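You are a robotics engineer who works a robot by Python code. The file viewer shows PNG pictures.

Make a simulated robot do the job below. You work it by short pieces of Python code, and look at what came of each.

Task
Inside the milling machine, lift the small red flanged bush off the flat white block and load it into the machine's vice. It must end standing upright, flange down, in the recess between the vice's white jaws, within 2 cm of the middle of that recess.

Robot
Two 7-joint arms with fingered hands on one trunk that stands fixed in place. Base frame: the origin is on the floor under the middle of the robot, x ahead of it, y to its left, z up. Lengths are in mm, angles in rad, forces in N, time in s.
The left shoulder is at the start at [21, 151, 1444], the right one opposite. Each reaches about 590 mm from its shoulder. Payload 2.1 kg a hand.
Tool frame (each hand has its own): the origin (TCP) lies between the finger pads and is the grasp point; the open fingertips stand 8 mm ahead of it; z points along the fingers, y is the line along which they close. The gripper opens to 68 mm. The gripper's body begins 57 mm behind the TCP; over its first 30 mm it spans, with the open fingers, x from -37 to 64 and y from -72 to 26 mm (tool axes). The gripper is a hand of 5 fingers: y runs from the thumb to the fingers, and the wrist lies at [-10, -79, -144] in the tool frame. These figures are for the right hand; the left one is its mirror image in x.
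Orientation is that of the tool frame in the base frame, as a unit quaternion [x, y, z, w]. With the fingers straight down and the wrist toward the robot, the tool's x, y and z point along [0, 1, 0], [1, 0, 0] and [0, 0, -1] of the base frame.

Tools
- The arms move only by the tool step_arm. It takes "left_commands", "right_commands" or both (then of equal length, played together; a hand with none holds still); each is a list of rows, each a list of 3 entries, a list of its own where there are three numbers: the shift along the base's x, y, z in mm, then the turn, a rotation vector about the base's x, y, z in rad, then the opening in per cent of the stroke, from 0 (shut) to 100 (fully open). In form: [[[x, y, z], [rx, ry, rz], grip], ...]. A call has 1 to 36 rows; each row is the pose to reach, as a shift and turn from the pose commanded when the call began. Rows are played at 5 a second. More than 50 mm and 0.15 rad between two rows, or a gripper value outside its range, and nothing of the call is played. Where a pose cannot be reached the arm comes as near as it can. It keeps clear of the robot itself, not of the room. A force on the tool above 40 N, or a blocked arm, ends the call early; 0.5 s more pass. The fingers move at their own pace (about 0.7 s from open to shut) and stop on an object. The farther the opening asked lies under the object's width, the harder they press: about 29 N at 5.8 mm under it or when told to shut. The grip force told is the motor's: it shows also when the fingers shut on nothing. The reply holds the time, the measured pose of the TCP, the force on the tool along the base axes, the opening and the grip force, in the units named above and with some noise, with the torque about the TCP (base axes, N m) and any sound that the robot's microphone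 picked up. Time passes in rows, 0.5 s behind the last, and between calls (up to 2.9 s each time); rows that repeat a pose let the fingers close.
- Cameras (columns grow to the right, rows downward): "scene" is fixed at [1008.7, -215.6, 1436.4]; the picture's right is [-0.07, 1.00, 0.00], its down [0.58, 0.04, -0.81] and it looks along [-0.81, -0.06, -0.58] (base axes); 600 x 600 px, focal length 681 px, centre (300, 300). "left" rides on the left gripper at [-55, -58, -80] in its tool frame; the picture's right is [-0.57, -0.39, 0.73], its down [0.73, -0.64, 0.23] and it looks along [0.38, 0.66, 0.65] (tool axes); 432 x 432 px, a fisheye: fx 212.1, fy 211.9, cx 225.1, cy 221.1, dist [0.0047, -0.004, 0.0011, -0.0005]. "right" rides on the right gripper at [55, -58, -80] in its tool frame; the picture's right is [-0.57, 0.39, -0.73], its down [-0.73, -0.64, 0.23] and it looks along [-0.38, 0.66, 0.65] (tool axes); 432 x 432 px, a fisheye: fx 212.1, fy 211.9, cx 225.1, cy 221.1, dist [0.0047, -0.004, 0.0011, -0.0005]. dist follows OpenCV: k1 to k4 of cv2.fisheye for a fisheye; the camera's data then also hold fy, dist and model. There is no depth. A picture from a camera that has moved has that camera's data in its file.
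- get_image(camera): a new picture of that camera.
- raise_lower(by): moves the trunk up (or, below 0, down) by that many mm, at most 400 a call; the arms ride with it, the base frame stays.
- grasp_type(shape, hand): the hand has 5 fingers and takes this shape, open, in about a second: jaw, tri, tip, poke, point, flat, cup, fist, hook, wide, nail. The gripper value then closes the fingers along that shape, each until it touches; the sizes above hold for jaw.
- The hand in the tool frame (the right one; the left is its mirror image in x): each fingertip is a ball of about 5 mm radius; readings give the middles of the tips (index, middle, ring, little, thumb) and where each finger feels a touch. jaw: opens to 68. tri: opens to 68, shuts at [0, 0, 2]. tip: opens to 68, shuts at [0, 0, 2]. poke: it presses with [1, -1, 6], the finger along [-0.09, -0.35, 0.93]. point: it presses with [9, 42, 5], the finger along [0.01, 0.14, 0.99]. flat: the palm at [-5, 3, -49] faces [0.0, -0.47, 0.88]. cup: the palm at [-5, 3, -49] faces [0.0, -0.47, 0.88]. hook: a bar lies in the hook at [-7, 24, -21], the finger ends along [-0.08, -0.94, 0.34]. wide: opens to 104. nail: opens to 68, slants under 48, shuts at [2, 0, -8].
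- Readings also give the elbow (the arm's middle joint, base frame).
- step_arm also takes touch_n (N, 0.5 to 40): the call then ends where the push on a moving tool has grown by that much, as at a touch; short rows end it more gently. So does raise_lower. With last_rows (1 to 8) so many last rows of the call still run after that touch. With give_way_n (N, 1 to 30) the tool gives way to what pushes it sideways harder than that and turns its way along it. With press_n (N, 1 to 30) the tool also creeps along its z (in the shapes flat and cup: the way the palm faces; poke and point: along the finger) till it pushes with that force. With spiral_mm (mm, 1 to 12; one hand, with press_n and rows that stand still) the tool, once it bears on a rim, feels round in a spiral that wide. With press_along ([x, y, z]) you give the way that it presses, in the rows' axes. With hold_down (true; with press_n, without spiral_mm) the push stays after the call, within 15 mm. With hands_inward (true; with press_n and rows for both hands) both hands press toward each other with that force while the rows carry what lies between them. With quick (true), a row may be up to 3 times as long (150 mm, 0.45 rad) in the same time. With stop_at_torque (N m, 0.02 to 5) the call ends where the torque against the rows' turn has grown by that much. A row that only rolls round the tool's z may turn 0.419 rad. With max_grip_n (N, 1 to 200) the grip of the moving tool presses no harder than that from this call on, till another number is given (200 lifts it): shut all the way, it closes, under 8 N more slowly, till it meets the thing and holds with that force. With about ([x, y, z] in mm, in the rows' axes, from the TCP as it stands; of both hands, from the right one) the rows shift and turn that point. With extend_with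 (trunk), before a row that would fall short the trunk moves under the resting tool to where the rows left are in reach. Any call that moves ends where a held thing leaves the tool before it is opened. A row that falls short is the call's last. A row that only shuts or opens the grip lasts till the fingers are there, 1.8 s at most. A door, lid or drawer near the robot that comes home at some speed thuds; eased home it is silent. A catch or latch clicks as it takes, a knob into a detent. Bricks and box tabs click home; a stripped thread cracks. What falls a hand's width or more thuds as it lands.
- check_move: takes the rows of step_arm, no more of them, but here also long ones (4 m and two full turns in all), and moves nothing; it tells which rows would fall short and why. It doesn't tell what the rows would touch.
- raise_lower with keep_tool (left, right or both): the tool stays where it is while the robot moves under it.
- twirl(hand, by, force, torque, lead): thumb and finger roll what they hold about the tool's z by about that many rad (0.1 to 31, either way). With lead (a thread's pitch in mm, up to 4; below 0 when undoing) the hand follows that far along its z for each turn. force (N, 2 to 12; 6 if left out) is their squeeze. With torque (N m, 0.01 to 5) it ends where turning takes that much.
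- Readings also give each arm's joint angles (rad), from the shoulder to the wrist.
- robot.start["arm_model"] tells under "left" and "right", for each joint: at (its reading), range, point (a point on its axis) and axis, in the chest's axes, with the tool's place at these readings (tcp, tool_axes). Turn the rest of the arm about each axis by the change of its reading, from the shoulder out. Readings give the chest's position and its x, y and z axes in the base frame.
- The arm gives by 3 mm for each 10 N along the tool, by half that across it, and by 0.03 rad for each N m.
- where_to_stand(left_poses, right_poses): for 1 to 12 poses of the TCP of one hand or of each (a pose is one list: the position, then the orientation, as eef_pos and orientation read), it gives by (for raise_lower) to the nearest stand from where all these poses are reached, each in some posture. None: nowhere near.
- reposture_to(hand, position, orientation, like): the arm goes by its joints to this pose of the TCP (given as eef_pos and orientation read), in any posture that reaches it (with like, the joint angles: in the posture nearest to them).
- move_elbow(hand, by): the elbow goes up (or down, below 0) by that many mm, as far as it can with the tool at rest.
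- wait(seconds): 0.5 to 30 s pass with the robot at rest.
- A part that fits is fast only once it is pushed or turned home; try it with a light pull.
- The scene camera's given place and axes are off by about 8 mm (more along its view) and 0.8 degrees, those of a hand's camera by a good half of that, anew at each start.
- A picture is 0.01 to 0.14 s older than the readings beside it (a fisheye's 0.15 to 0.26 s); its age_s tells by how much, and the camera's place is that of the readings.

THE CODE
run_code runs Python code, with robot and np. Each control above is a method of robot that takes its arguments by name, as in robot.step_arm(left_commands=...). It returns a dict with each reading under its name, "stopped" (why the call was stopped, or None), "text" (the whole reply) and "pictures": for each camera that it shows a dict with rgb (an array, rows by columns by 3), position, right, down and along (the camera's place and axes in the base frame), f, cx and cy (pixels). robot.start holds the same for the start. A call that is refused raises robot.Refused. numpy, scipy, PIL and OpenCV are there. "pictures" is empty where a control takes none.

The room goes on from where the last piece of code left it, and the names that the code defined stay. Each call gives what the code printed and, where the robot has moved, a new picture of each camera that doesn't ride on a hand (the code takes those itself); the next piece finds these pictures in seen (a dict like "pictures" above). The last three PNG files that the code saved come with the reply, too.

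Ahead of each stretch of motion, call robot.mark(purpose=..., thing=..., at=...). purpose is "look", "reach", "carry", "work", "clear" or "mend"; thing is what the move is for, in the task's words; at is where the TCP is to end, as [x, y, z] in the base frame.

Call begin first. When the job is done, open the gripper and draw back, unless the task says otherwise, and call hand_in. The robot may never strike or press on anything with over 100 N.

Request:
begin()

```text
The code runs in /workdir/runs/start0.
time: 0.0
left_eef_pos: [206.5, -29.2, 1197.6]
left_orientation: [0.708, 0.706, 0.001, -0.001]
left_contact_force: [0.3, -0.4, -0.4]
left_wrist_torque: [0.0, 0.02, -0.02]
left_opening: 67.6
left_finger_force: 0.1
left_shape: jaw
left_fingertips: [[-3.9, 38.0, 2.1], [7.1, 38.9, 3.6], [18.6, 40.1, -0.2], [28.3, 36.7, -12.7], [-0.1, -39.2, 1.6]]
left_joint angles: [0.215, 0.086, -1.147, 2.274, -0.394, -1.979, 0.955]
left_elbow: [78.1, 147.1, 1231.0]
right_eef_pos: [206.6, -272.8, 1180.3]
right_orientation: [0.706, 0.708, -0.001, -0.001]
right_contact_force: [0.3, -0.2, 0.3]
right_wrist_torque: [-0.01, 0.0, 0.0]
right_opening: 67.6
right_finger_force: 0.0
right_shape: jaw
right_fingertips: [[3.4, 38.4, 1.5], [-7.6, 39.3, 3.0], [-18.5, 38.7, 0.0], [-28.0, 37.4, -12.0], [-0.1, -39.3, 0.7]]
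right_joint angles: [-0.934, 0.871, 0.538, 2.377, 0.684, -0.92, 0.415]
right_elbow: [-71.0, -322.9, 1347.0]
trunk travel left (down, up): [-683.0, 221.0]
chest position: [2.2, -2.5, 1444.6]
chest axes: [[1.0, 0.0002, -0.0069], [-0.0002, 1.0, 0.0018], [0.0069, -0.0018, 1.0]]
at 0 s; pictures: scene
```

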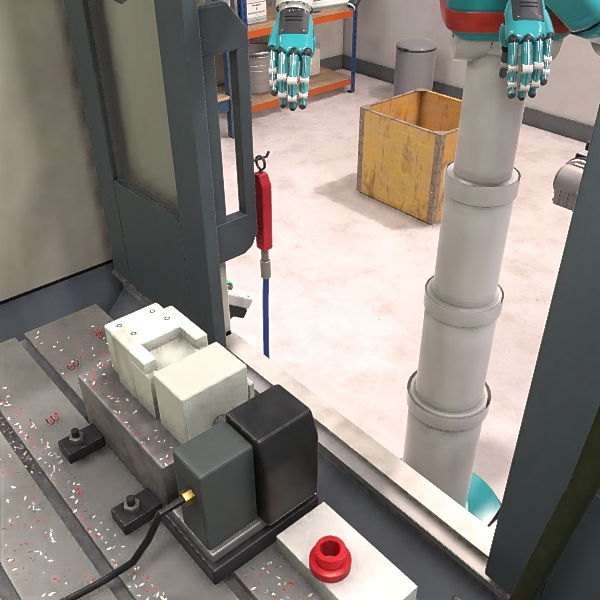

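```python
from PIL import Image
import cv2
print(robot.start.keys())
print(robot.start['arm_model'])
P={}
for c in ['scene','left','right']:
    r=robot.get_image(camera=c)
    p=r['pictures'][c]; P[c]=p
    print(c,{k:v for k,v in p.items() if k!='rgb'})
s=P['scene']['rgb']
Image.fromarray(s[280:600,60:420]).resize((1080,960),Image.BICUBIC).save('s.png')
Image.fromarray(P['left']['rgb']).resize((864,864),Image.BICUBIC).save('l.png')
Image.fromarray(P['right']['rgb']).resize((864,864),Image.BICUBIC).save('r.png')
```

```text
dict_keys(['stopped', 'text', 'time', 'left_eef_pos', 'left_orientation', 'left_contact_force', 'left_wrist_torque', 'left_opening', 'left_finger_force', 'left_shape', 'left_fingertips', 'left_joint angles', 'left_elbow', 'right_eef_pos', 'right_orientation', 'right_contact_force', 'right_wrist_torque', 'right_opening', 'right_finger_force', 'right_shape', 'right_fingertips', 'right_joint angles', 'right_elbow', 'trunk travel left (down, up)', 'chest position', 'chest axes', 'pictures', 'arm_model'])
{'left': {'at': [0.21537, 0.08622, -1.14651, 2.27434, -0.39427, -1.97903, 0.954], 'range': [[-1.15192, 2.96706], [-0.40143, 2.56563], [-2.56563, 2.56563], [0.03491, 2.51327], [-2.86234, 2.86234], [-2.00713, 2.00713], [-3.00197, 3.00197]], 'point': [[18.1, 94.3, 0.0], [18.1, 153.5, -0.1], [32.1, 159.0, -63.8], [75.5, 148.9, -212.2], [98.2, 87.4, -189.6], [122.9, -15.0, -101.9], [156.4, -15.1, -145.5]], 'axis': [[0.0, -1.0, 0.0018], [0.9766, 0.0004, 0.2151], [-0.2143, -0.0844, 0.9731], [-0.8824, -0.4105, -0.2299], [-0.1808, 0.747, -0.6398], [-0.6478, -0.5799, -0.494], [-0.6074, 0.0019, 0.7944]], 'slides': [False, False, False, False, False, False, False], 'tcp': [203.2, -25.2, -245.1], 'tool_axes': [[-0.0003, 1.0, -0.0026], [1.0, 0.0003, 0.007], [0.007, -0.0026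, -1.0]]}, 'right': {'at': [-0.93445, 0.87022, 0.53826, 2.37644, 0.68399, -0.92014, 0.41486], 'range': [[-1.15192, 2.96706], [-0.40143, 2.56563], [-2.56563, 2.56563], [0.03491, 2.51327], [-2.86234, 2.86234], [-2.00713, 2.00713], [-3.00197, 3.00197]], 'point': [[18.1, -89.0, 0.4], [18.1, -148.2, 0.5], [-15.9, -198.3, -24.6], [-74.1, -323.7, -94.6], [-7.1, -322.4, -112.2], [122.6, -278.2, -117.7], [156.0, -278.3, -161.4]], 'axis': [[0.0, -1.0, 0.0018], [-0.5953, 0.0015, 0.8035], [-0.518, -0.7652, -0.3824], [0.2221, -0.552, 0.8037], [0.9458, 0.3224, -0.0399], [0.322, -0.9137, 0.2478], [0.6074, -0.0014, -0.7944]], 'slides': [False, False, False, False, False, False, False], 'tcp': [202.8, -268.6, -261.0], 'tool_axes': [[-0.002, 1.0, -0.0033], [1.0, 0.002, 0.007], [0.007, -0.0033, -1.0]]}}
scene {'position': array([1008.7, -215.6, 1436.4]), 'right': array([-0.0749,  0.9972,  0.    ]), 'down': array([ 0.5816,  0.0437, -0.8123]), 'along': array([-0.81  , -0.0609, -0.5832]), 'f': 680.9, 'cx': 300.0, 'cy': 300.0, 'age_s': 0.044}
left {'position': array([ 148.6,  -85.3, 1277.5]), 'right': array([-0.3871, -0.5652, -0.7285]), 'down': array([-0.6411,  0.7328, -0.2279]), 'along': array([ 0.6627,  0.3789, -0.646 ]), 'f': 212.1, 'cx': 225.1, 'cy': 221.1, 'fy': 211.9, 'dist': array([ 0.0047, -0.004 ,  0.0011, -0.0005]), 'model': 'fisheye', 'age_s': 0.22}
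right {'position': array([ 148.1, -218.5, 1259.4]), 'right': array([ 0.3891, -0.5648,  0.7277]), 'down': array([-0.6371, -0.7357, -0.2303]), 'along': array([ 0.6654, -0.374 , -0.646 ]), 'f': 212.1, 'cx': 225.1, 'cy': 221.1, 'fy': 211.9, 'dist': array([ 0.0047, -0.004 ,  0.0011, -0.0005]), 'model': 'fisheye', 'age_s': 0.233}
at 0 s; pictures: s.png, l.png, r.png
```

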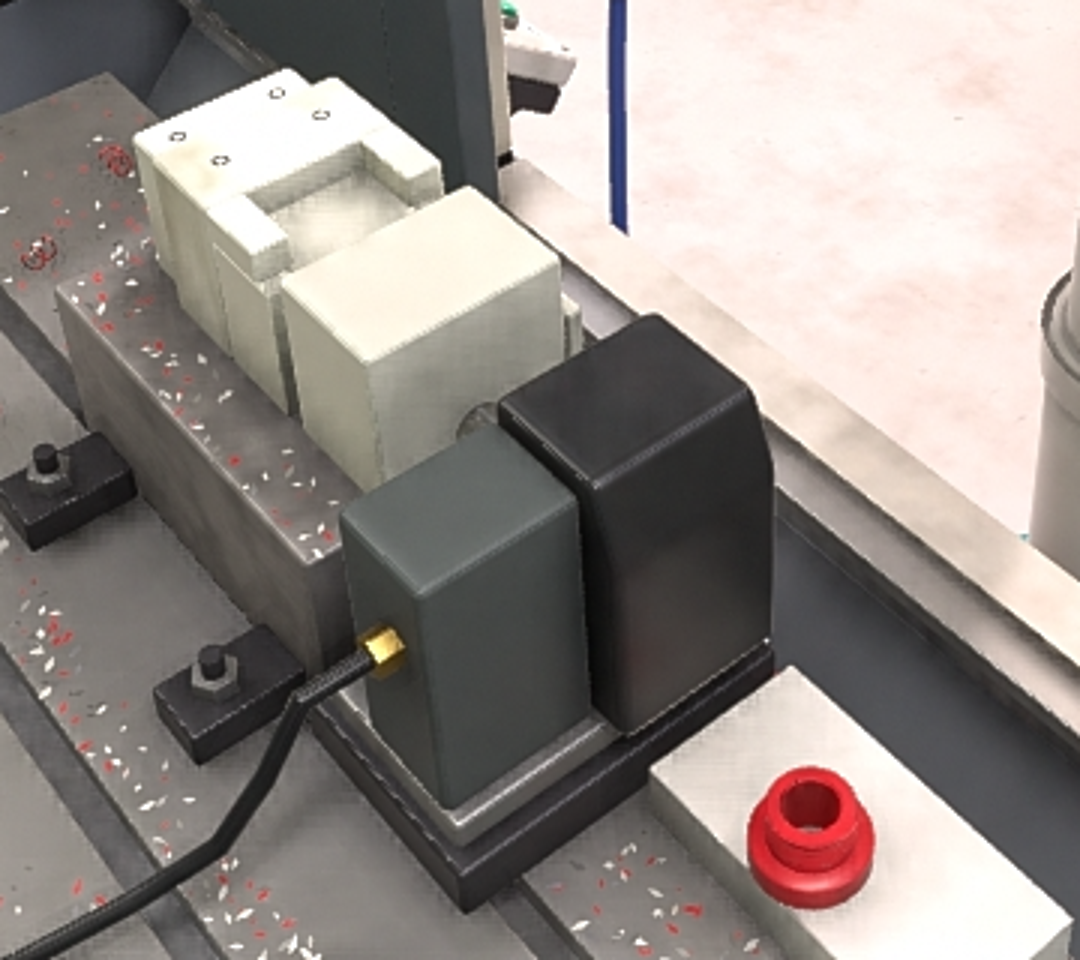

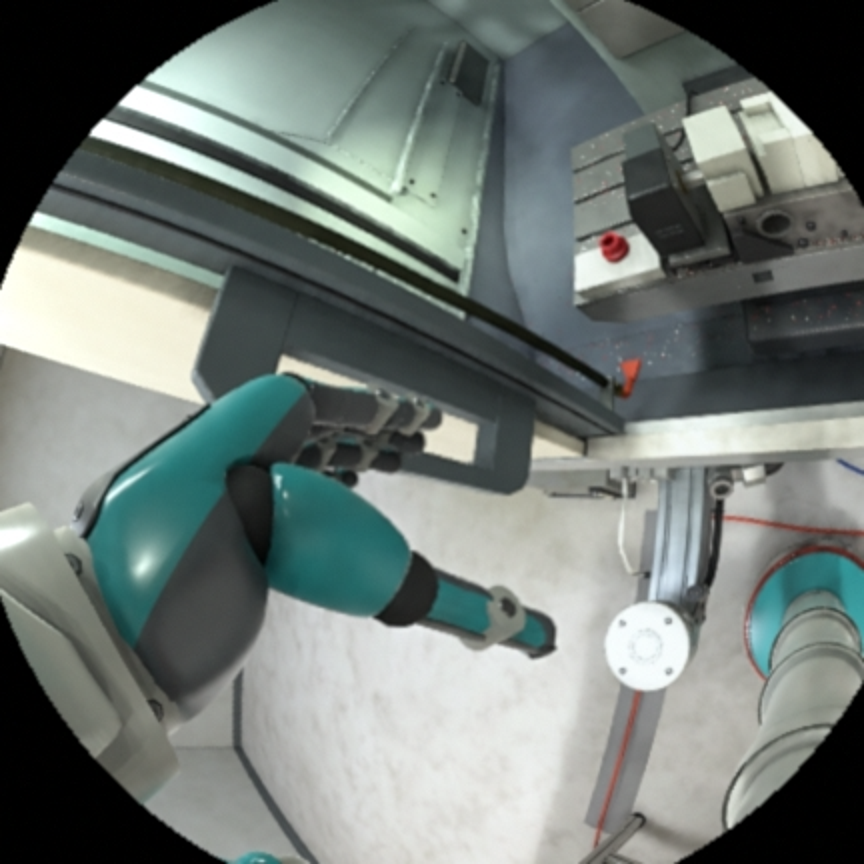

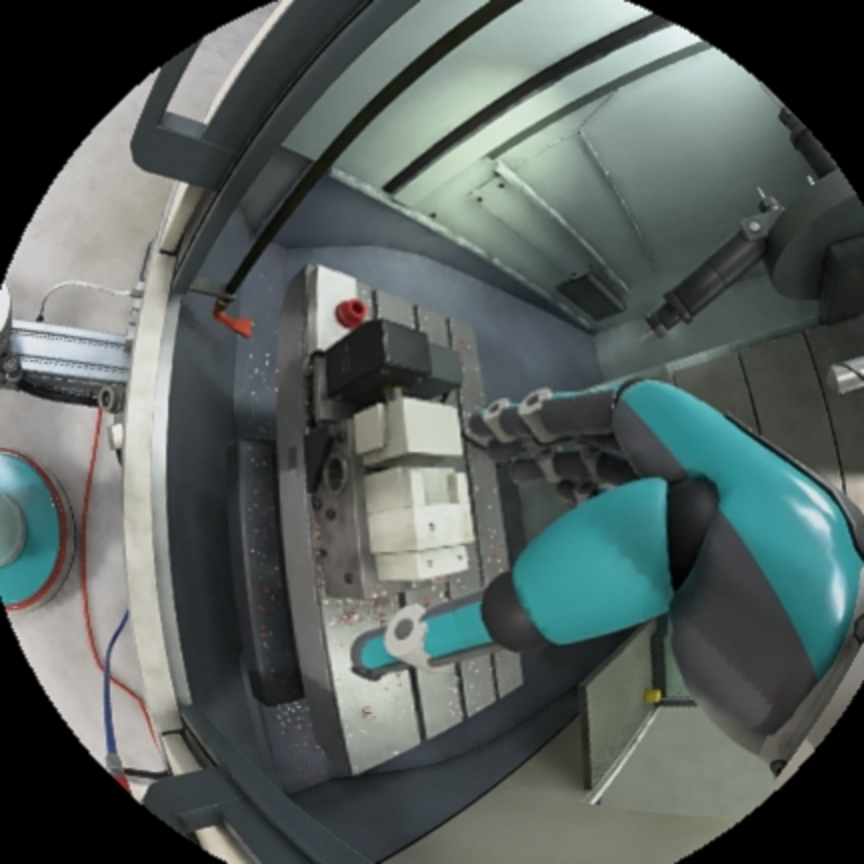

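```python
def ray(p,u,v):
    if p.get('model')=='fisheye':
        x=(u-p['cx'])/p['f']; y=(v-p['cy'])/p['fy']
        td=np.hypot(x,y); t=td; k=p['dist']
        for _ in range(10):
            t=td/(1+k[0]*t**2+k[1]*t**4+k[2]*t**6+k[3]*t**8)
        d=np.array([np.sin(t)*x/td,np.sin(t)*y/td,np.cos(t)])
    else:
        d=np.array([(u-p['cx'])/p['f'],(v-p['cy'])/p['f'],1.])
    d=d[0]*np.array(p['right'])+d[1]*np.array(p['down'])+d[2]*np.array(p['along'])
    return np.array(p['position'],float),d/np.linalg.norm(d)
def proj(p,X):
    X=np.array(X,float)-p['position']
    x,y,z=X@p['right'],X@p['down'],X@p['along']
    if p.get('model')=='fisheye':
        r=np.hypot(x,y); t=np.arctan2(r,z); k=p['dist']
        td=t*(1+k[0]*t**2+k[1]*t**4+k[2]*t**6+k[3]*t**8)
        return np.array([p['cx']+p['f']*td*x/r,p['cy']+p['fy']*td*y/r])
    return np.array([p['cx']+p['f']*x/z,p['cy']+p['f']*y/z])
def tri(obs):
    A=np.zeros((3,3));b=np.zeros(3);R=[]
    for p,u,v in obs:
        o,d=ray(p,u,v);M=np.eye(3)-np.outer(d,d);A+=M;b+=M@o;R.append((o,M))
    X=np.linalg.solve(A,b)
    return X.round(1),[round(float(np.linalg.norm(M@(X-o))),1) for o,M in R]
def atz(p,u,v,z):
    o,d=ray(p,u,v);return (o+d*(z-o[2])/d[2]).round(1)
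from PIL import ImageDraw
def crop(p,x0,y0,x1,y1,k,name,marks=[],step=10):
    rgb=p['rgb'] if isinstance(p,dict) else p
    im=Image.fromarray(rgb[y0:y1,x0:x1]).resize(((x1-x0)*k,(y1-y0)*k),Image.BICUBIC)
    d=ImageDraw.Draw(im)
    for x in range((x0//step+1)*step,x1,step):
        d.line([((x-x0+.5)*k,0),((x-x0+.5)*k,6)],fill='yellow');d.text(((x-x0+.5)*k-8,8),str(x),fill='yellow')
    for y in range((y0//step+1)*step,y1,step):
        d.line([(0,(y-y0+.5)*k),(6,(y-y0+.5)*k)],fill='yellow');d.text((8,(y-y0+.5)*k-5),str(y),fill='yellow')
    for u,v in marks:
        X=(u-x0+.5)*k;Y=(v-y0+.5)*k
        d.line([(X-5,Y),(X+5,Y)],fill='cyan');d.line([(X,Y-5),(X,Y+5)],fill='cyan')
    im.save(name)
def avg(c,n=6):
    ims=[robot.get_image(camera=c)['pictures'][c] for _ in range(n)]
    p=dict(ims[-1]);p['rgb']=np.mean([i['rgb'].astype(float) for i in ims],0).round().astype(np.uint8)
    for k in ['position','right','down','along']: p[k]=np.mean([i[k] for i in ims],0)
    return p
P={c:avg(c) for c in ['scene','left','right']}
crop(P['scene'],95,290,265,430,6,'s.png')
crop(P['left'],280,30,432,170,7,'l.png')
crop(P['right'],140,125,260,305,6,'r.png')
```

```text
at 0 s; pictures: s.png, l.png, r.png
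```

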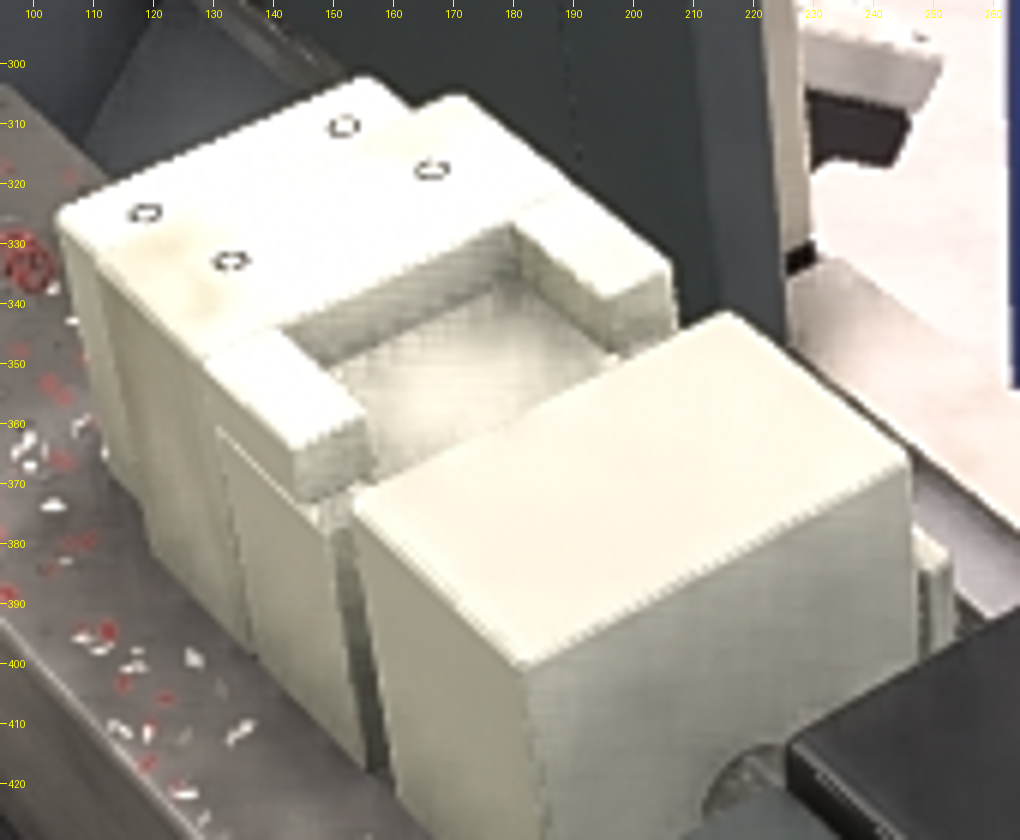

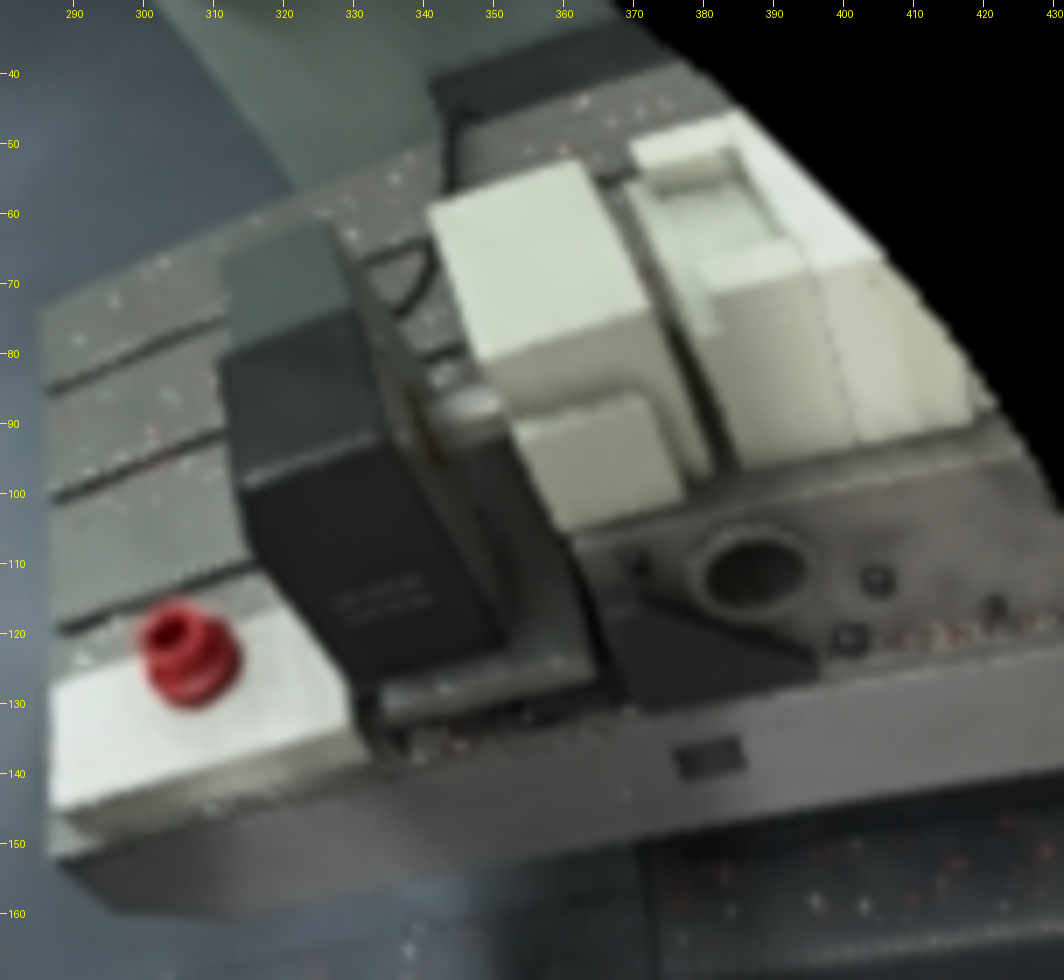

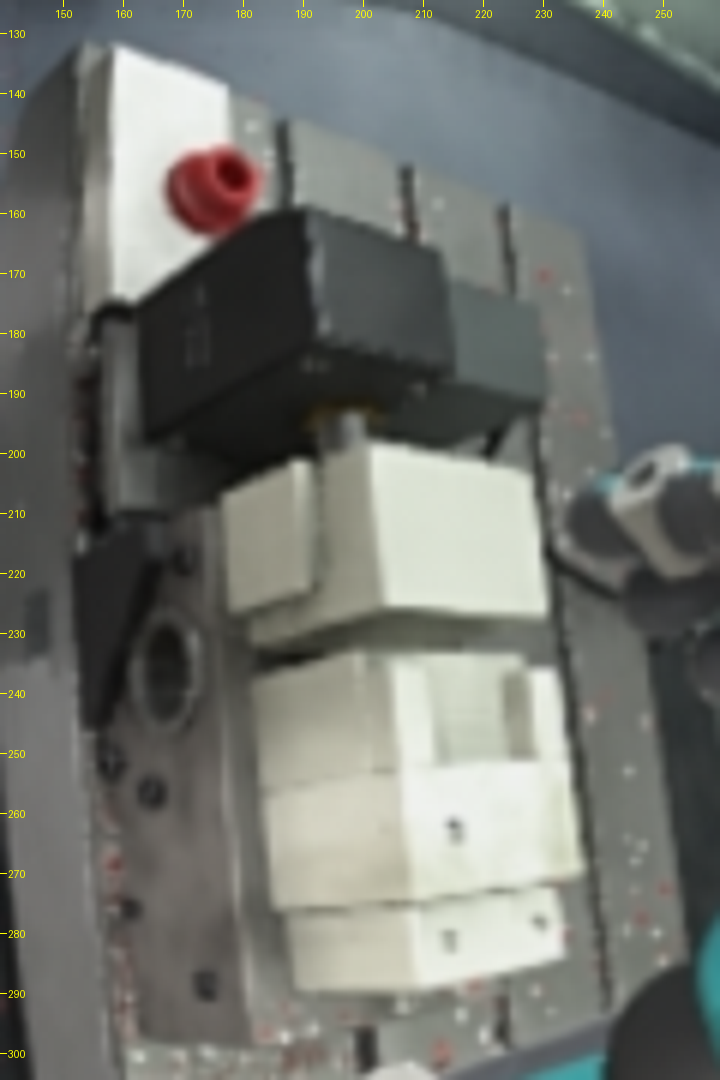

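```python
S,L,R=P['scene'],P['left'],P['right']
crop(S,270,490,430,600,6,'s.png')
pts={
 'mov jaw near-right(front, toward fixed)':[(S,216,341),(L,372,73.7),(R,203.7,225.7)],
 'mov jaw front, toward motor':[(S,246,365.5),(L,348,80.7),(R,201.3,198.5)],
 'mov jaw back, toward motor':[(S,182,400),(L,340.5,59),(R,228,203)],
 'mov jaw back, toward fixed':[(S,153,373.5),(L,362,52.3),(R,231,227)],
 'screw fr':[(S,151.7,310.5),(R,214.3,281)],
 'screw bk':[(S,118.5,325),(R,229.5,278)],
 'screw fr2':[(S,166.5,317.7),(R,215.3,262.5)],
 'recess back/fixed corner':[(S,141,344.5),(L,384.5,50.5),(R,228.3,251)],
 'recess front/fixed corner':[(S,179.5,326.7),(L,392,63.7),(R,212,251.7)],
 'recess back/open corner':[(S,155.5,358),(L,371.5,53.7),(R,227.3,236)],
 'recess front/open corner':[(S,195,339),(L,377.5,67),(R,211,236)],
 'bush top':[(S,330.3,548.5),(L,303.7,120),(R,178.3,153)],
 'block front corner vice side':[(S,323.5,502),(L,329.5,134),(R,158.3,174.5)],
 'block back far corner':[(S,417,587),(L,287,145),(R,158.3,132)],
}
for k,o in pts.items(): print(k,tri(o), tri(o[1:]) if len(o)>2 else '')
```

```text
mov jaw near-right(front, toward fixed) (array([ 411.7, -360.8,  946.6]), [4.7, 3.5, 1.3]) (array([ 406.1, -358.8,  954. ]), [0.0, 0.0])
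mov jaw front, toward motor (array([ 452.9, -320.1,  947.5]), [4.2, 3.5, 1.0]) (array([ 445.4, -318.1,  955.8]), [0.3, 0.3])
mov jaw back, toward motor (array([ 511.3, -378.3,  949.1]), [5.1, 4.8, 1.3]) (array([ 496.3, -371.6,  963. ]), [0.4, 0.4])
mov jaw back, toward fixed (array([ 470.9, -419.4,  947.3]), [5.8, 4.8, 1.8]) (array([ 458.2, -411.9,  960.8]), [0.6, 0.6])
screw fr (array([ 345.4, -453.6,  935.7]), [4.5, 4.5]) 
screw bk (array([ 378.3, -485.8,  936.9]), [4.8, 4.8]) 
screw fr2 (array([ 372.3, -427. ,  945.8]), [3.9, 3.9]) 
recess back/fixed corner (array([ 420.7, -446.3,  945.2]), [5.8, 4.7, 1.2]) (array([ 410.9, -438.8,  957.7]), [0.3, 0.3])
recess front/fixed corner (array([ 385.2, -409.8,  945.1]), [5.8, 4.1, 1.8]) (array([ 379.4, -406.6,  953.7]), [0.1, 0.1])
recess back/open corner (array([ 445.1, -423. ,  946.7]), [5.5, 4.2, 1.5]) (array([ 436.2, -417.7,  957.2]), [0.2, 0.2])
recess front/open corner (array([ 409.5, -386.2,  946.6]), [5.5, 2.7, 2.8]) (array([ 409.6, -389.2,  947.1]), [0.3, 0.3])
bush top (array([ 598.7, -217.7,  838.2]), [2.0, 4.7, 2.9]) (array([ 573.9, -215.1,  861.8]), [0.4, 0.4])
block front corner vice side (array([ 518.7, -228.1,  806.5]), [2.2, 2.8, 0.8]) (array([ 509.5, -227.3,  817.9]), [0.6, 0.6])
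block back far corner (array([ 616.9, -129.5,  810.3]), [1.4, 4.6, 3.5]) (array([ 590.4, -131.3,  836. ]), [0.6, 0.6])
at 0 s; pictures: s.png
```

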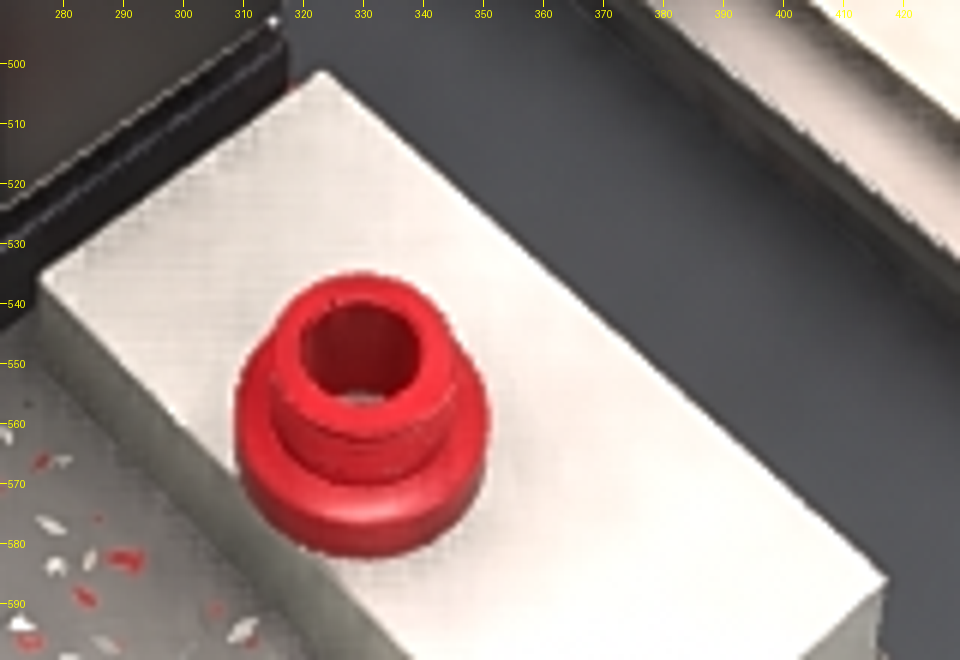

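```python
from scipy.spatial.transform import Rotation as Rot
st=robot.start
def tips(r,h):
    Rm=Rot.from_quat(r[h+'_orientation']).as_matrix()
    return np.array(r[h+'_eef_pos'])+np.array(r[h+'_fingertips'])@Rm.T
mr=[proj(S,t) for t in tips(st,'right')]; ml=[proj(S,t) for t in tips(st,'left')]
print(np.round(mr,1),np.round(ml,1))
crop(S,255,20,335,120,10,'s.png',mr)
crop(S,485,20,565,120,10,'s2.png',ml)
def quat(z,y):
    z=np.array(z,float);z/=np.linalg.norm(z);y=np.array(y,float);y-=z*(y@z);y/=np.linalg.norm(y)
    return Rot.from_matrix(np.c_[np.cross(y,z),y,z]).as_quat()
def ori(yaw,pitch,roll=0):
    # yaw: heading of tool y; pitch: fingers swung forward from straight down
    R0=Rot.from_matrix(np.array([[0,1,0],[1,0,0],[0,0,-1]],float).T)
    return Rot.from_euler('z',yaw,degrees=True)*Rot.from_euler('y',-pitch,degrees=True)*Rot.from_euler('x',roll,degrees=True)*R0
for yaw in [-45,-20,0,20,45]:
  for pitch in [0,15,30,45]:
    q=list(ori(yaw,pitch).as_quat())
    r=robot.where_to_stand(right_poses=[[599,-218,832]+q])
    print(yaw,pitch,r['text'] if isinstance(r,dict) else r)
```

```text
[[303.2  90.9]
 [293.5  92.2]
 [284.   89.2]
 [275.5  78. ]
 [304.7  68.9]] [[517.6  80.9]
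 [527.6  82.8]
 [539.3  79.9]
 [550.   67.5]
 [509.1  59.8]]
-45 0 by: None
-45 15 by: None
-45 30 by: None
-45 45 by: None
-20 0 by: None
-20 15 by: None
-20 30 by: -600.0
-20 45 by: -600.0
0 0 by: None
0 15 by: None
0 30 by: -600.0
0 45 by: -600.0
20 0 by: None
20 15 by: None
20 30 by: None
20 45 by: -600.0
45 0 by: None
45 15 by: None
45 30 by: None
45 45 by: None
at 0 s; pictures: scene, s.png, s2.png
```

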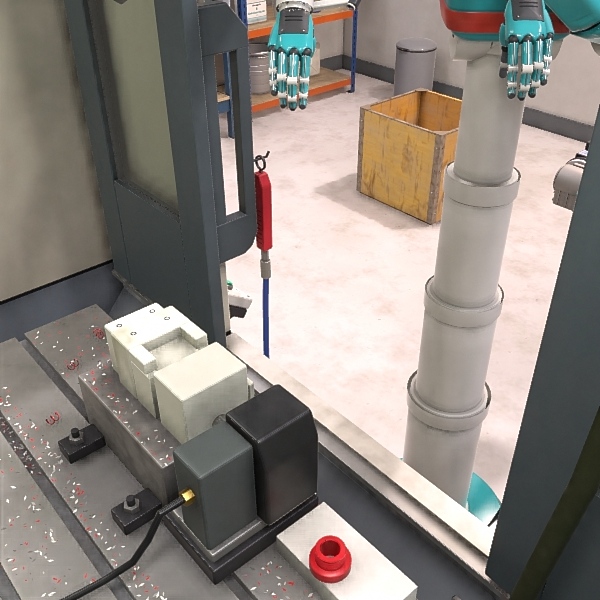

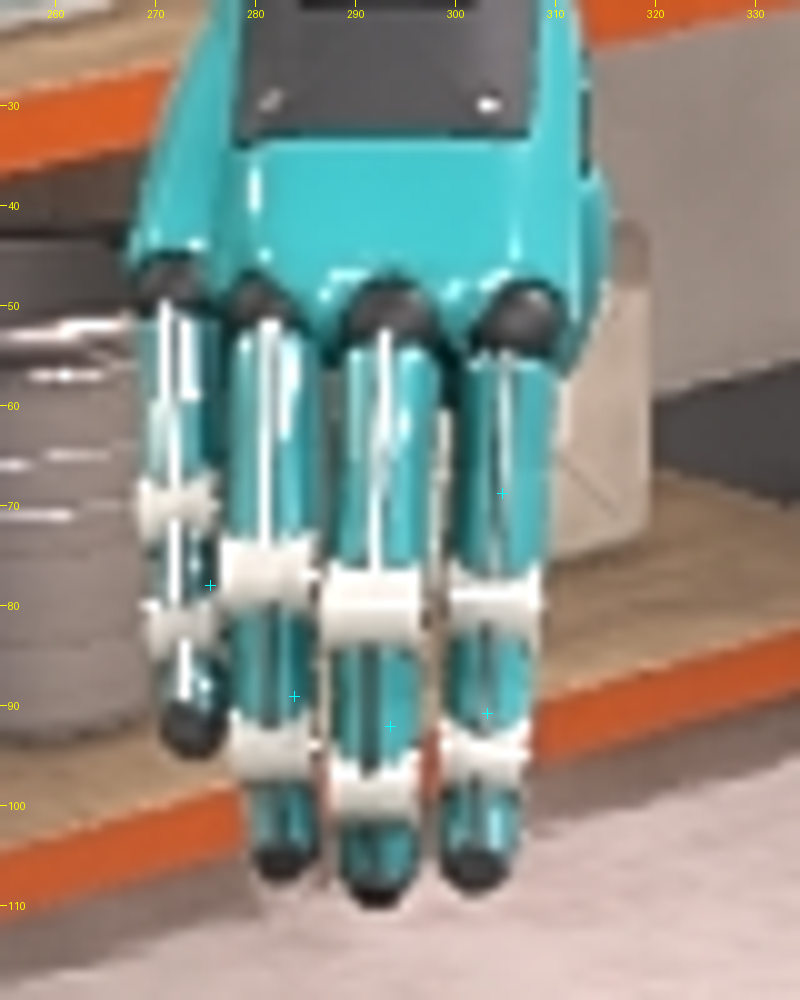

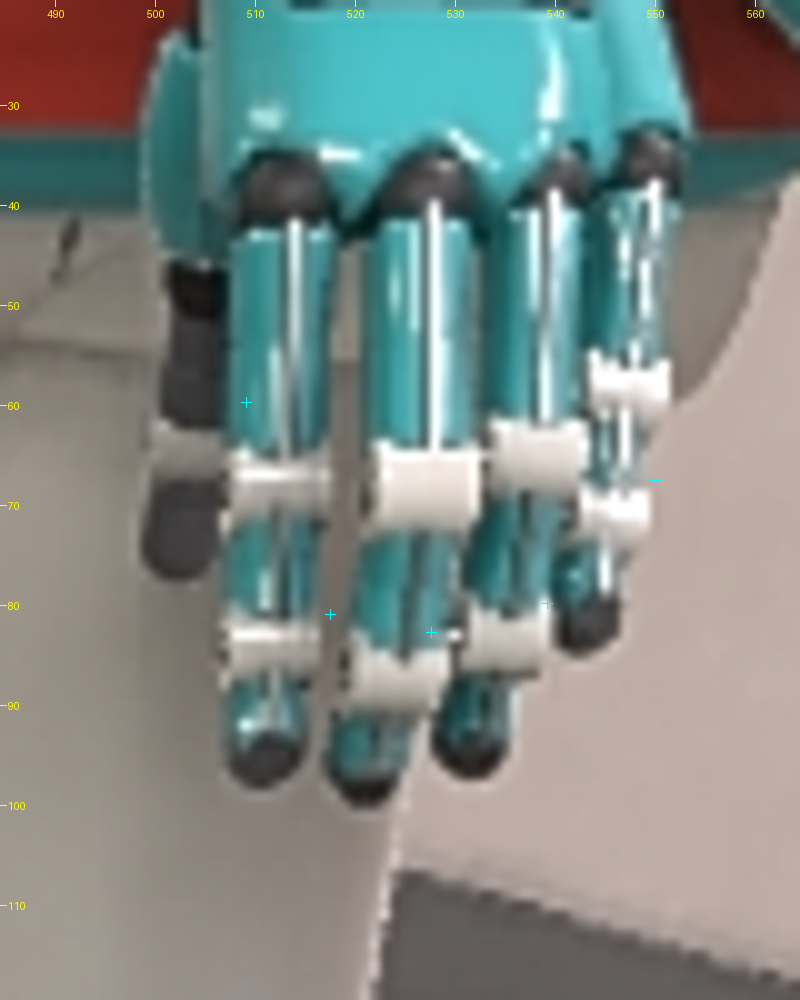

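```python
from scipy.optimize import least_squares
def adj(p,d):
    # d: offsets in the camera's own axes (3 shift mm, 3 rot rad)
    B=np.c_[p['right'],p['down'],p['along']]
    U,_,Vt=np.linalg.svd(B);B=U@Vt
    q=dict(p);q['position']=np.array(p['position'])+B@d[:3]
    B2=B@Rot.from_rotvec(d[3:]).as_matrix()
    q['right'],q['down'],q['along']=B2.T
    return q
S['name']='scene';L['name']='left';R['name']='right'
known=[]
for t,uv in zip(tips(st,'right'),[(301.8,104.7),(292.2,106.2),(282.7,103.7),(273.7,91.5)]): known.append((S,t,uv,1.2))
for t,uv in zip(tips(st,'left'),[(511,94.2),(521,96),(531.5,93.5),(543,81),(502.3,73.5)]): known.append((S,t,uv,1.2))
pts['bush top']=[(S,329.8,548.2),(L,303.7,120),(R,178.3,153)]
del pts['recess front/open corner']
level=[['mov jaw near-right(front, toward fixed)','mov jaw front, toward motor','mov jaw back, toward motor','mov jaw back, toward fixed'],
       ['screw fr2','recess back/fixed corner','recess front/fixed corner','recess back/open corner'],['screw fr','screw bk'],['block front corner vice side','block back far corner']]
def BA(pts,known,level,verbose=True):
    names=list(pts)
    X0=np.array([tri(pts[k])[0] for k in names])
    ci={'scene':0,'left':1,'right':2}
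    sig=np.array([[5,5,10,.009,.009,.009],[3,3,5,.006,.006,.006],[3,3,5,.006,.006,.006]])
    def f(x):
        D=x[:18].reshape(3,6)*sig;X=x[18:].reshape(-1,3);res=list(x[:18]);cache={}
        def A(p):
            if id(p) not in cache: cache[id(p)]=adj(p,D[ci[p['name']]])
            return cache[id(p)]
        for k,Xk in zip(names,X):
            for p,u,v in pts[k]: res+=list((proj(A(p),Xk)-[u,v])/0.7)
        for p,t,uv,s in known: res+=list((proj(A(p),t)-uv)/s)
        for g in level:
            z=np.array([X[names.index(k),2] for k in g]);res+=list((z-z.mean())/0.4)
        return np.array(res)
    sol=least_squares(f,np.r_[np.zeros(18),X0.ravel()],loss='soft_l1')
    D=sol.x[:18].reshape(3,6)*sig;X=sol.x[18:].reshape(-1,3)
    C=np.linalg.inv(sol.jac.T@sol.jac);sd=np.sqrt(np.diag(C))[18:].reshape(-1,3)
    if verbose:
        print('cost',sol.cost,len(sol.fun));print(D.round(4))
        for k,x,s in zip(names,X,sd):
            print(k,x.round(1),s.round(1),[ (proj(adj(p,D[ci[p['name']]]),x)-[u,v]).round(1).tolist() for p,u,v in pts[k]])
    return dict(zip(ci,D)),dict(zip(names,X))
D,X=BA(pts,known,level)
```

```text
cost 7.862227132603806 120
[[-1.36220e+00 -1.65000e+00 -1.31859e+01  1.21000e-02  2.80000e-03
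   5.20000e-03]
 [-1.45620e+00  1.20860e+00 -1.79630e+00 -4.20000e-03 -2.50000e-03
  -2.40000e-03]
 [-4.06500e-01 -1.15650e+00  4.86700e-01 -1.30000e-03  9.00000e-04
  -0.00000e+00]]
mov jaw near-right(front, toward fixed) [ 407.1 -358.   953.8] [2.7 1.6 2.2] [[-0.0, 0.1], [0.3, -0.1], [-0.1, -0.3]]
mov jaw front, toward motor [ 448.  -317.5  953.8] [2.6 1.5 2.2] [[-0.2, 0.0], [0.1, -0.0], [-0.3, -0.3]]
mov jaw back, toward motor [ 507.3 -376.4  953.8] [2.6 1.8 2.2] [[-0.0, 0.1], [-0.1, 0.3], [-0.1, 0.2]]
mov jaw back, toward fixed [ 467.5 -417.   953.7] [2.7 1.9 2.2] [[0.0, -0.3], [-0.4, -0.1], [0.2, 0.0]]
screw fr [ 341.  -451.4  945.5] [3.  2.  2.4] [[-0.0, -0.1], [0.0, -0.1]]
screw bk [ 373.8 -484.2  945.6] [3.  2.2 2.4] [[-0.0, 0.1], [-0.1, 0.1]]
screw fr2 [ 366.6 -425.7  953.1] [3.1 1.9 2.3] [[-0.0, 0.7], [-0.6, 0.5]]
recess back/fixed corner [ 417.5 -443.6  952.8] [2.8 1.9 2.3] [[0.1, -0.3], [-0.0, -0.1], [0.8, -0.2]]
recess front/fixed corner [ 381.3 -406.5  952.9] [2.7 1.7 2.2] [[-0.0, -0.2], [0.2, -0.1], [0.1, -0.3]]
recess back/open corner [ 441.2 -420.7  953. ] [2.7 1.8 2.2] [[0.1, 0.1], [0.2, -0.1], [0.2, 0.1]]
bush top [ 595.3 -216.9  842.1] [2.7 1.9 3.2] [[0.1, -0.0], [-0.3, 0.1], [0.2, 0.6]]
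block front corner vice side [ 514.9 -226.4  812.7] [2.8 1.7 3.2] [[-0.1, -0.1], [-0.1, -0.4], [-0.3, -0.3]]
block back far corner [ 613.9 -127.7  812.8] [2.6 2.  3.3] [[-0.1, 0.1], [-0.1, 0.8], [0.1, 0.2]]
at 0 s; pictures: none, as the robot has not moved
```

```python
Sa,La,Ra=adj(S,D['scene']),adj(L,D['left']),adj(R,D['right'])
def circ(c,r,n=36): return [np.array([c[0]+r*np.cos(a),c[1]+r*np.sin(a),c[2]]) for a in np.linspace(0,2*np.pi,n,endpoint=False)]
def overlay(p,x0,y0,x1,y1,k,name,lines):
    im=Image.fromarray(p['rgb'][y0:y1,x0:x1]).resize(((x1-x0)*k,(y1-y0)*k),Image.BICUBIC);d=ImageDraw.Draw(im)
    for ln in lines:
        q=[tuple((proj(p,a)-[x0,y0]+.5)*k) for a in ln]
        d.line(q+q[:1],fill='cyan')
    im.save(name)
b=X['bush top']
overlay(Sa,300,525,360,590,14,'s.png',[circ(b,15),circ(b,10),circ([b[0],b[1],824],15),circ([b[0],b[1],822],21.5),circ([b[0],b[1],812.7],21.5)])
crop(L,200,130,432,432,4,'l.png',step=20)
crop(R,0,0,200,432,3,'r.png',step=20)
```

```text
at 0 s; pictures: s.png, l.png, r.png
```

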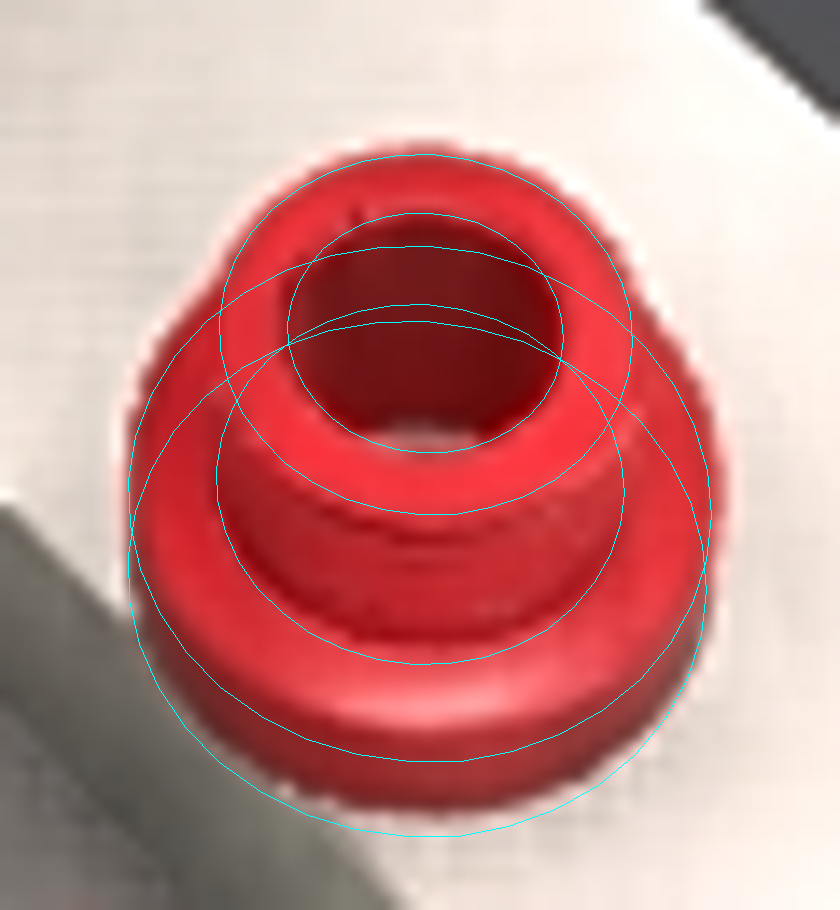

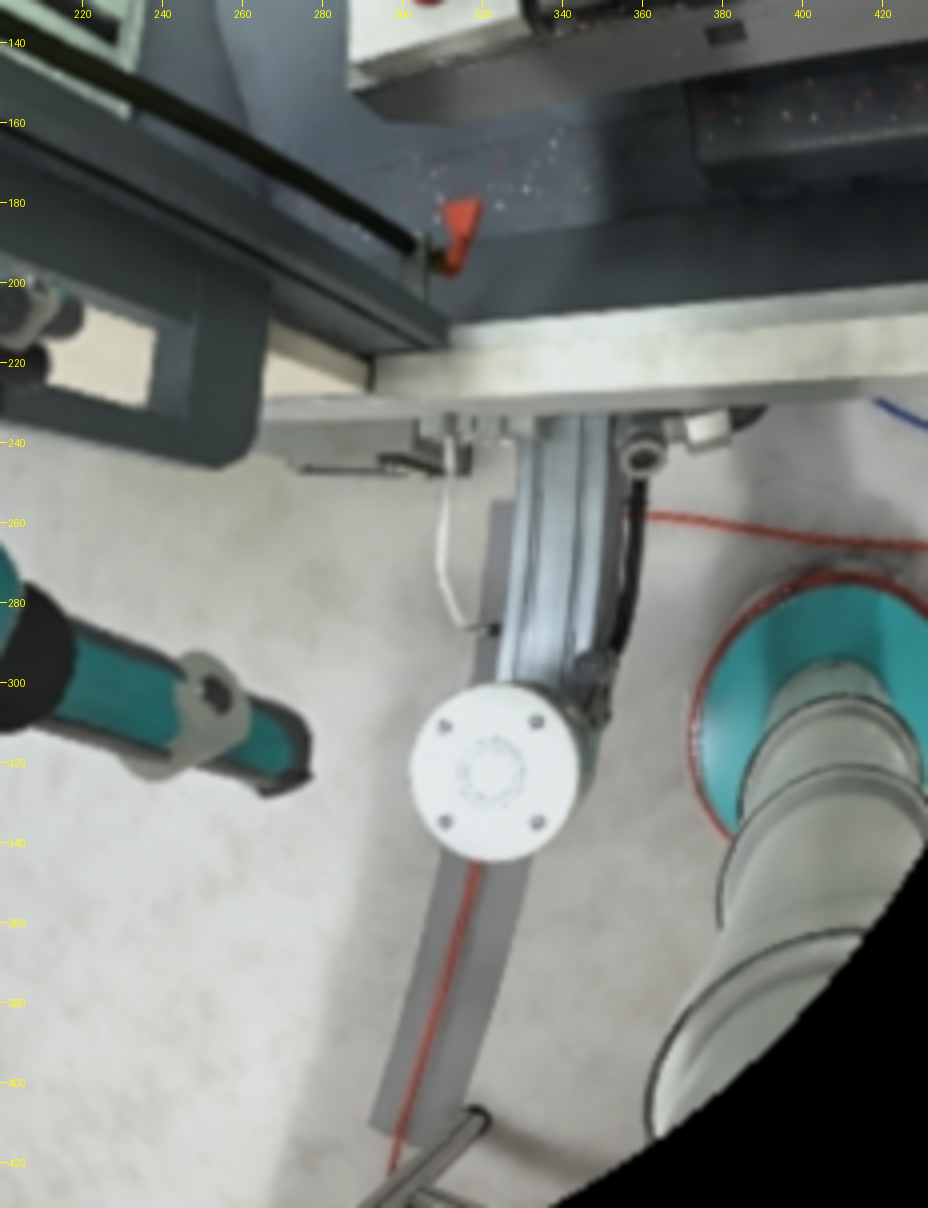

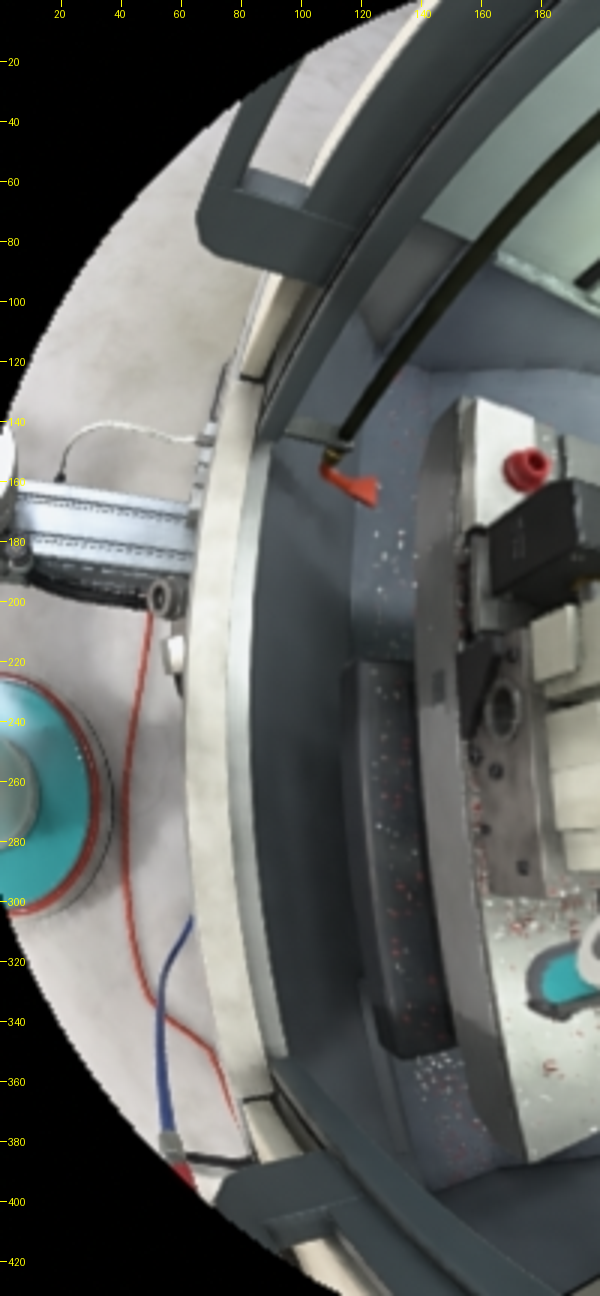

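```python
env={
 'sill outer, left door':[(La,292.5,227),(Ra,80.5,125)],
 'left door inner bottom':[(La,311,215),(Ra,85,146)],
 'orange nozzle':[(La,319,180),(Ra,123,167)],
 'ring':[(La,360.5,243.5),(Ra,53,199)],
 'white box':[(La,376,237),(Ra,57.5,217)],
 'white wire end':[(La,322,287),(Ra,20,158)],
 'left handle low outer':[(La,258,244),(Ra,66,76)],
 'left handle low inner':[(La,266,200),(Ra,110,95)],
 'sill outer, right door':[(Sa,229,333),(Ra,81,366)],
 'airgun nut':[(Sa,265.5,268),(Ra,56.5,381)],
 'right handle low outer':[(Sa,254,240),(Ra,72,398)],
 'black top front-left':[(Sa,309,409),(La,314.5,98.5),(Ra,191,159.5)],
 'black top front-right':[(Sa,277,384.5),(La,333.5,91.5),(Ra,193,182.5)],
 'grey top back-left':[(Sa,199.5,476),(La,311,66),(Ra,229.5,175)],
 'grey top back-right':[(Sa,173.5,450.5),(La,326,61.5),(Ra,230,192)],
}
def un(X): return np.round([(X[0]+X[1])*.7071,(X[0]-X[1])*.7071,X[2]],0)
for k,o in env.items():
    x,e=tri(o);print(k,x,e,'u,n,z',un(x))
for z in [400,450,500,550,600,650,700]:
    print(z,atz(La,323,322.5,z),atz(La,344,322.5,z), proj(Ra,atz(La,323,322.5,z)).round(), proj(Sa,atz(La,323,322.5,z)).round())
crop(S,440,100,600,300,5,'s.png',step=20)
crop(S,130,0,330,380,3,'s2.png',step=20)
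```

```text
sill outer, left door [496.3  62.6 679.5] [1.5, 1.5] u,n,z [395. 307. 680.]
left door inner bottom [469.9  -9.6 680. ] [2.3, 2.3] u,n,z [325. 339. 680.]
orange nozzle [ 625.9 -117.1  536.3] [1.2, 1.2] u,n,z [360. 525. 536.]
ring [324.8 -52.9 547.8] [0.4, 0.4] u,n,z [192. 267. 548.]
white box [ 302.3 -106.3  535.2] [0.8, 0.8] u,n,z [139. 289. 535.]
white wire end [318.9 162.  504.8] [0.5, 0.5] u,n,z [340. 111. 505.]
left handle low outer [410.6 101.6 890. ] [0.2, 0.2] u,n,z [362. 218. 890.]
left handle low inner [519.8  28.7 844.6] [2.0, 2.0] u,n,z [388. 347. 845.]
sill outer, right door [   7.3 -424.4  653.4] [0.4, 0.4] u,n,z [-295.  305.  653.]
airgun nut [ -29.5 -354.5  778.7] [0.0, 0.0] u,n,z [-272.  230.  779.]
right handle low outer [ -20.9 -374.7  843.3] [3.1, 3.1] u,n,z [-280.  250.  843.]
black top front-left [ 503.4 -244.9  946.4] [0.9, 1.5, 0.8] u,n,z [183. 529. 946.]
black top front-right [ 468.  -282.2  945.7] [1.2, 2.0, 2.7] u,n,z [131. 530. 946.]
grey top back-left [ 594.8 -342.1  941.3] [0.3, 1.3, 1.3] u,n,z [179. 662. 941.]
grey top back-right [ 562.2 -373.6  936.9] [1.4, 1.1, 1.4] u,n,z [133. 662. 937.]
400 [214.3 282.  400. ] [159.1 205.9 400. ] [-11. 164.] [608. 530.]
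450 [210.5 261.2 450. ] [158.4 189.4 450. ] [-12. 163.] [603. 510.]
500 [206.7 240.3 500. ] [157.8 172.9 500. ] [-13. 161.] [597. 489.]
550 [202.9 219.5 550. ] [157.1 156.4 550. ] [-14. 159.] [591. 467.]
600 [199.1 198.7 600. ] [156.4 139.9 600. ] [-15. 157.] [585. 444.]
650 [195.3 177.9 650. ] [155.7 123.4 650. ] [-16. 154.] [579. 420.]
700 [191.4 157.  700. ] [155.  106.9 700. ] [-18. 151.] [572. 395.]
at 0 s; pictures: s.png, s2.png
```

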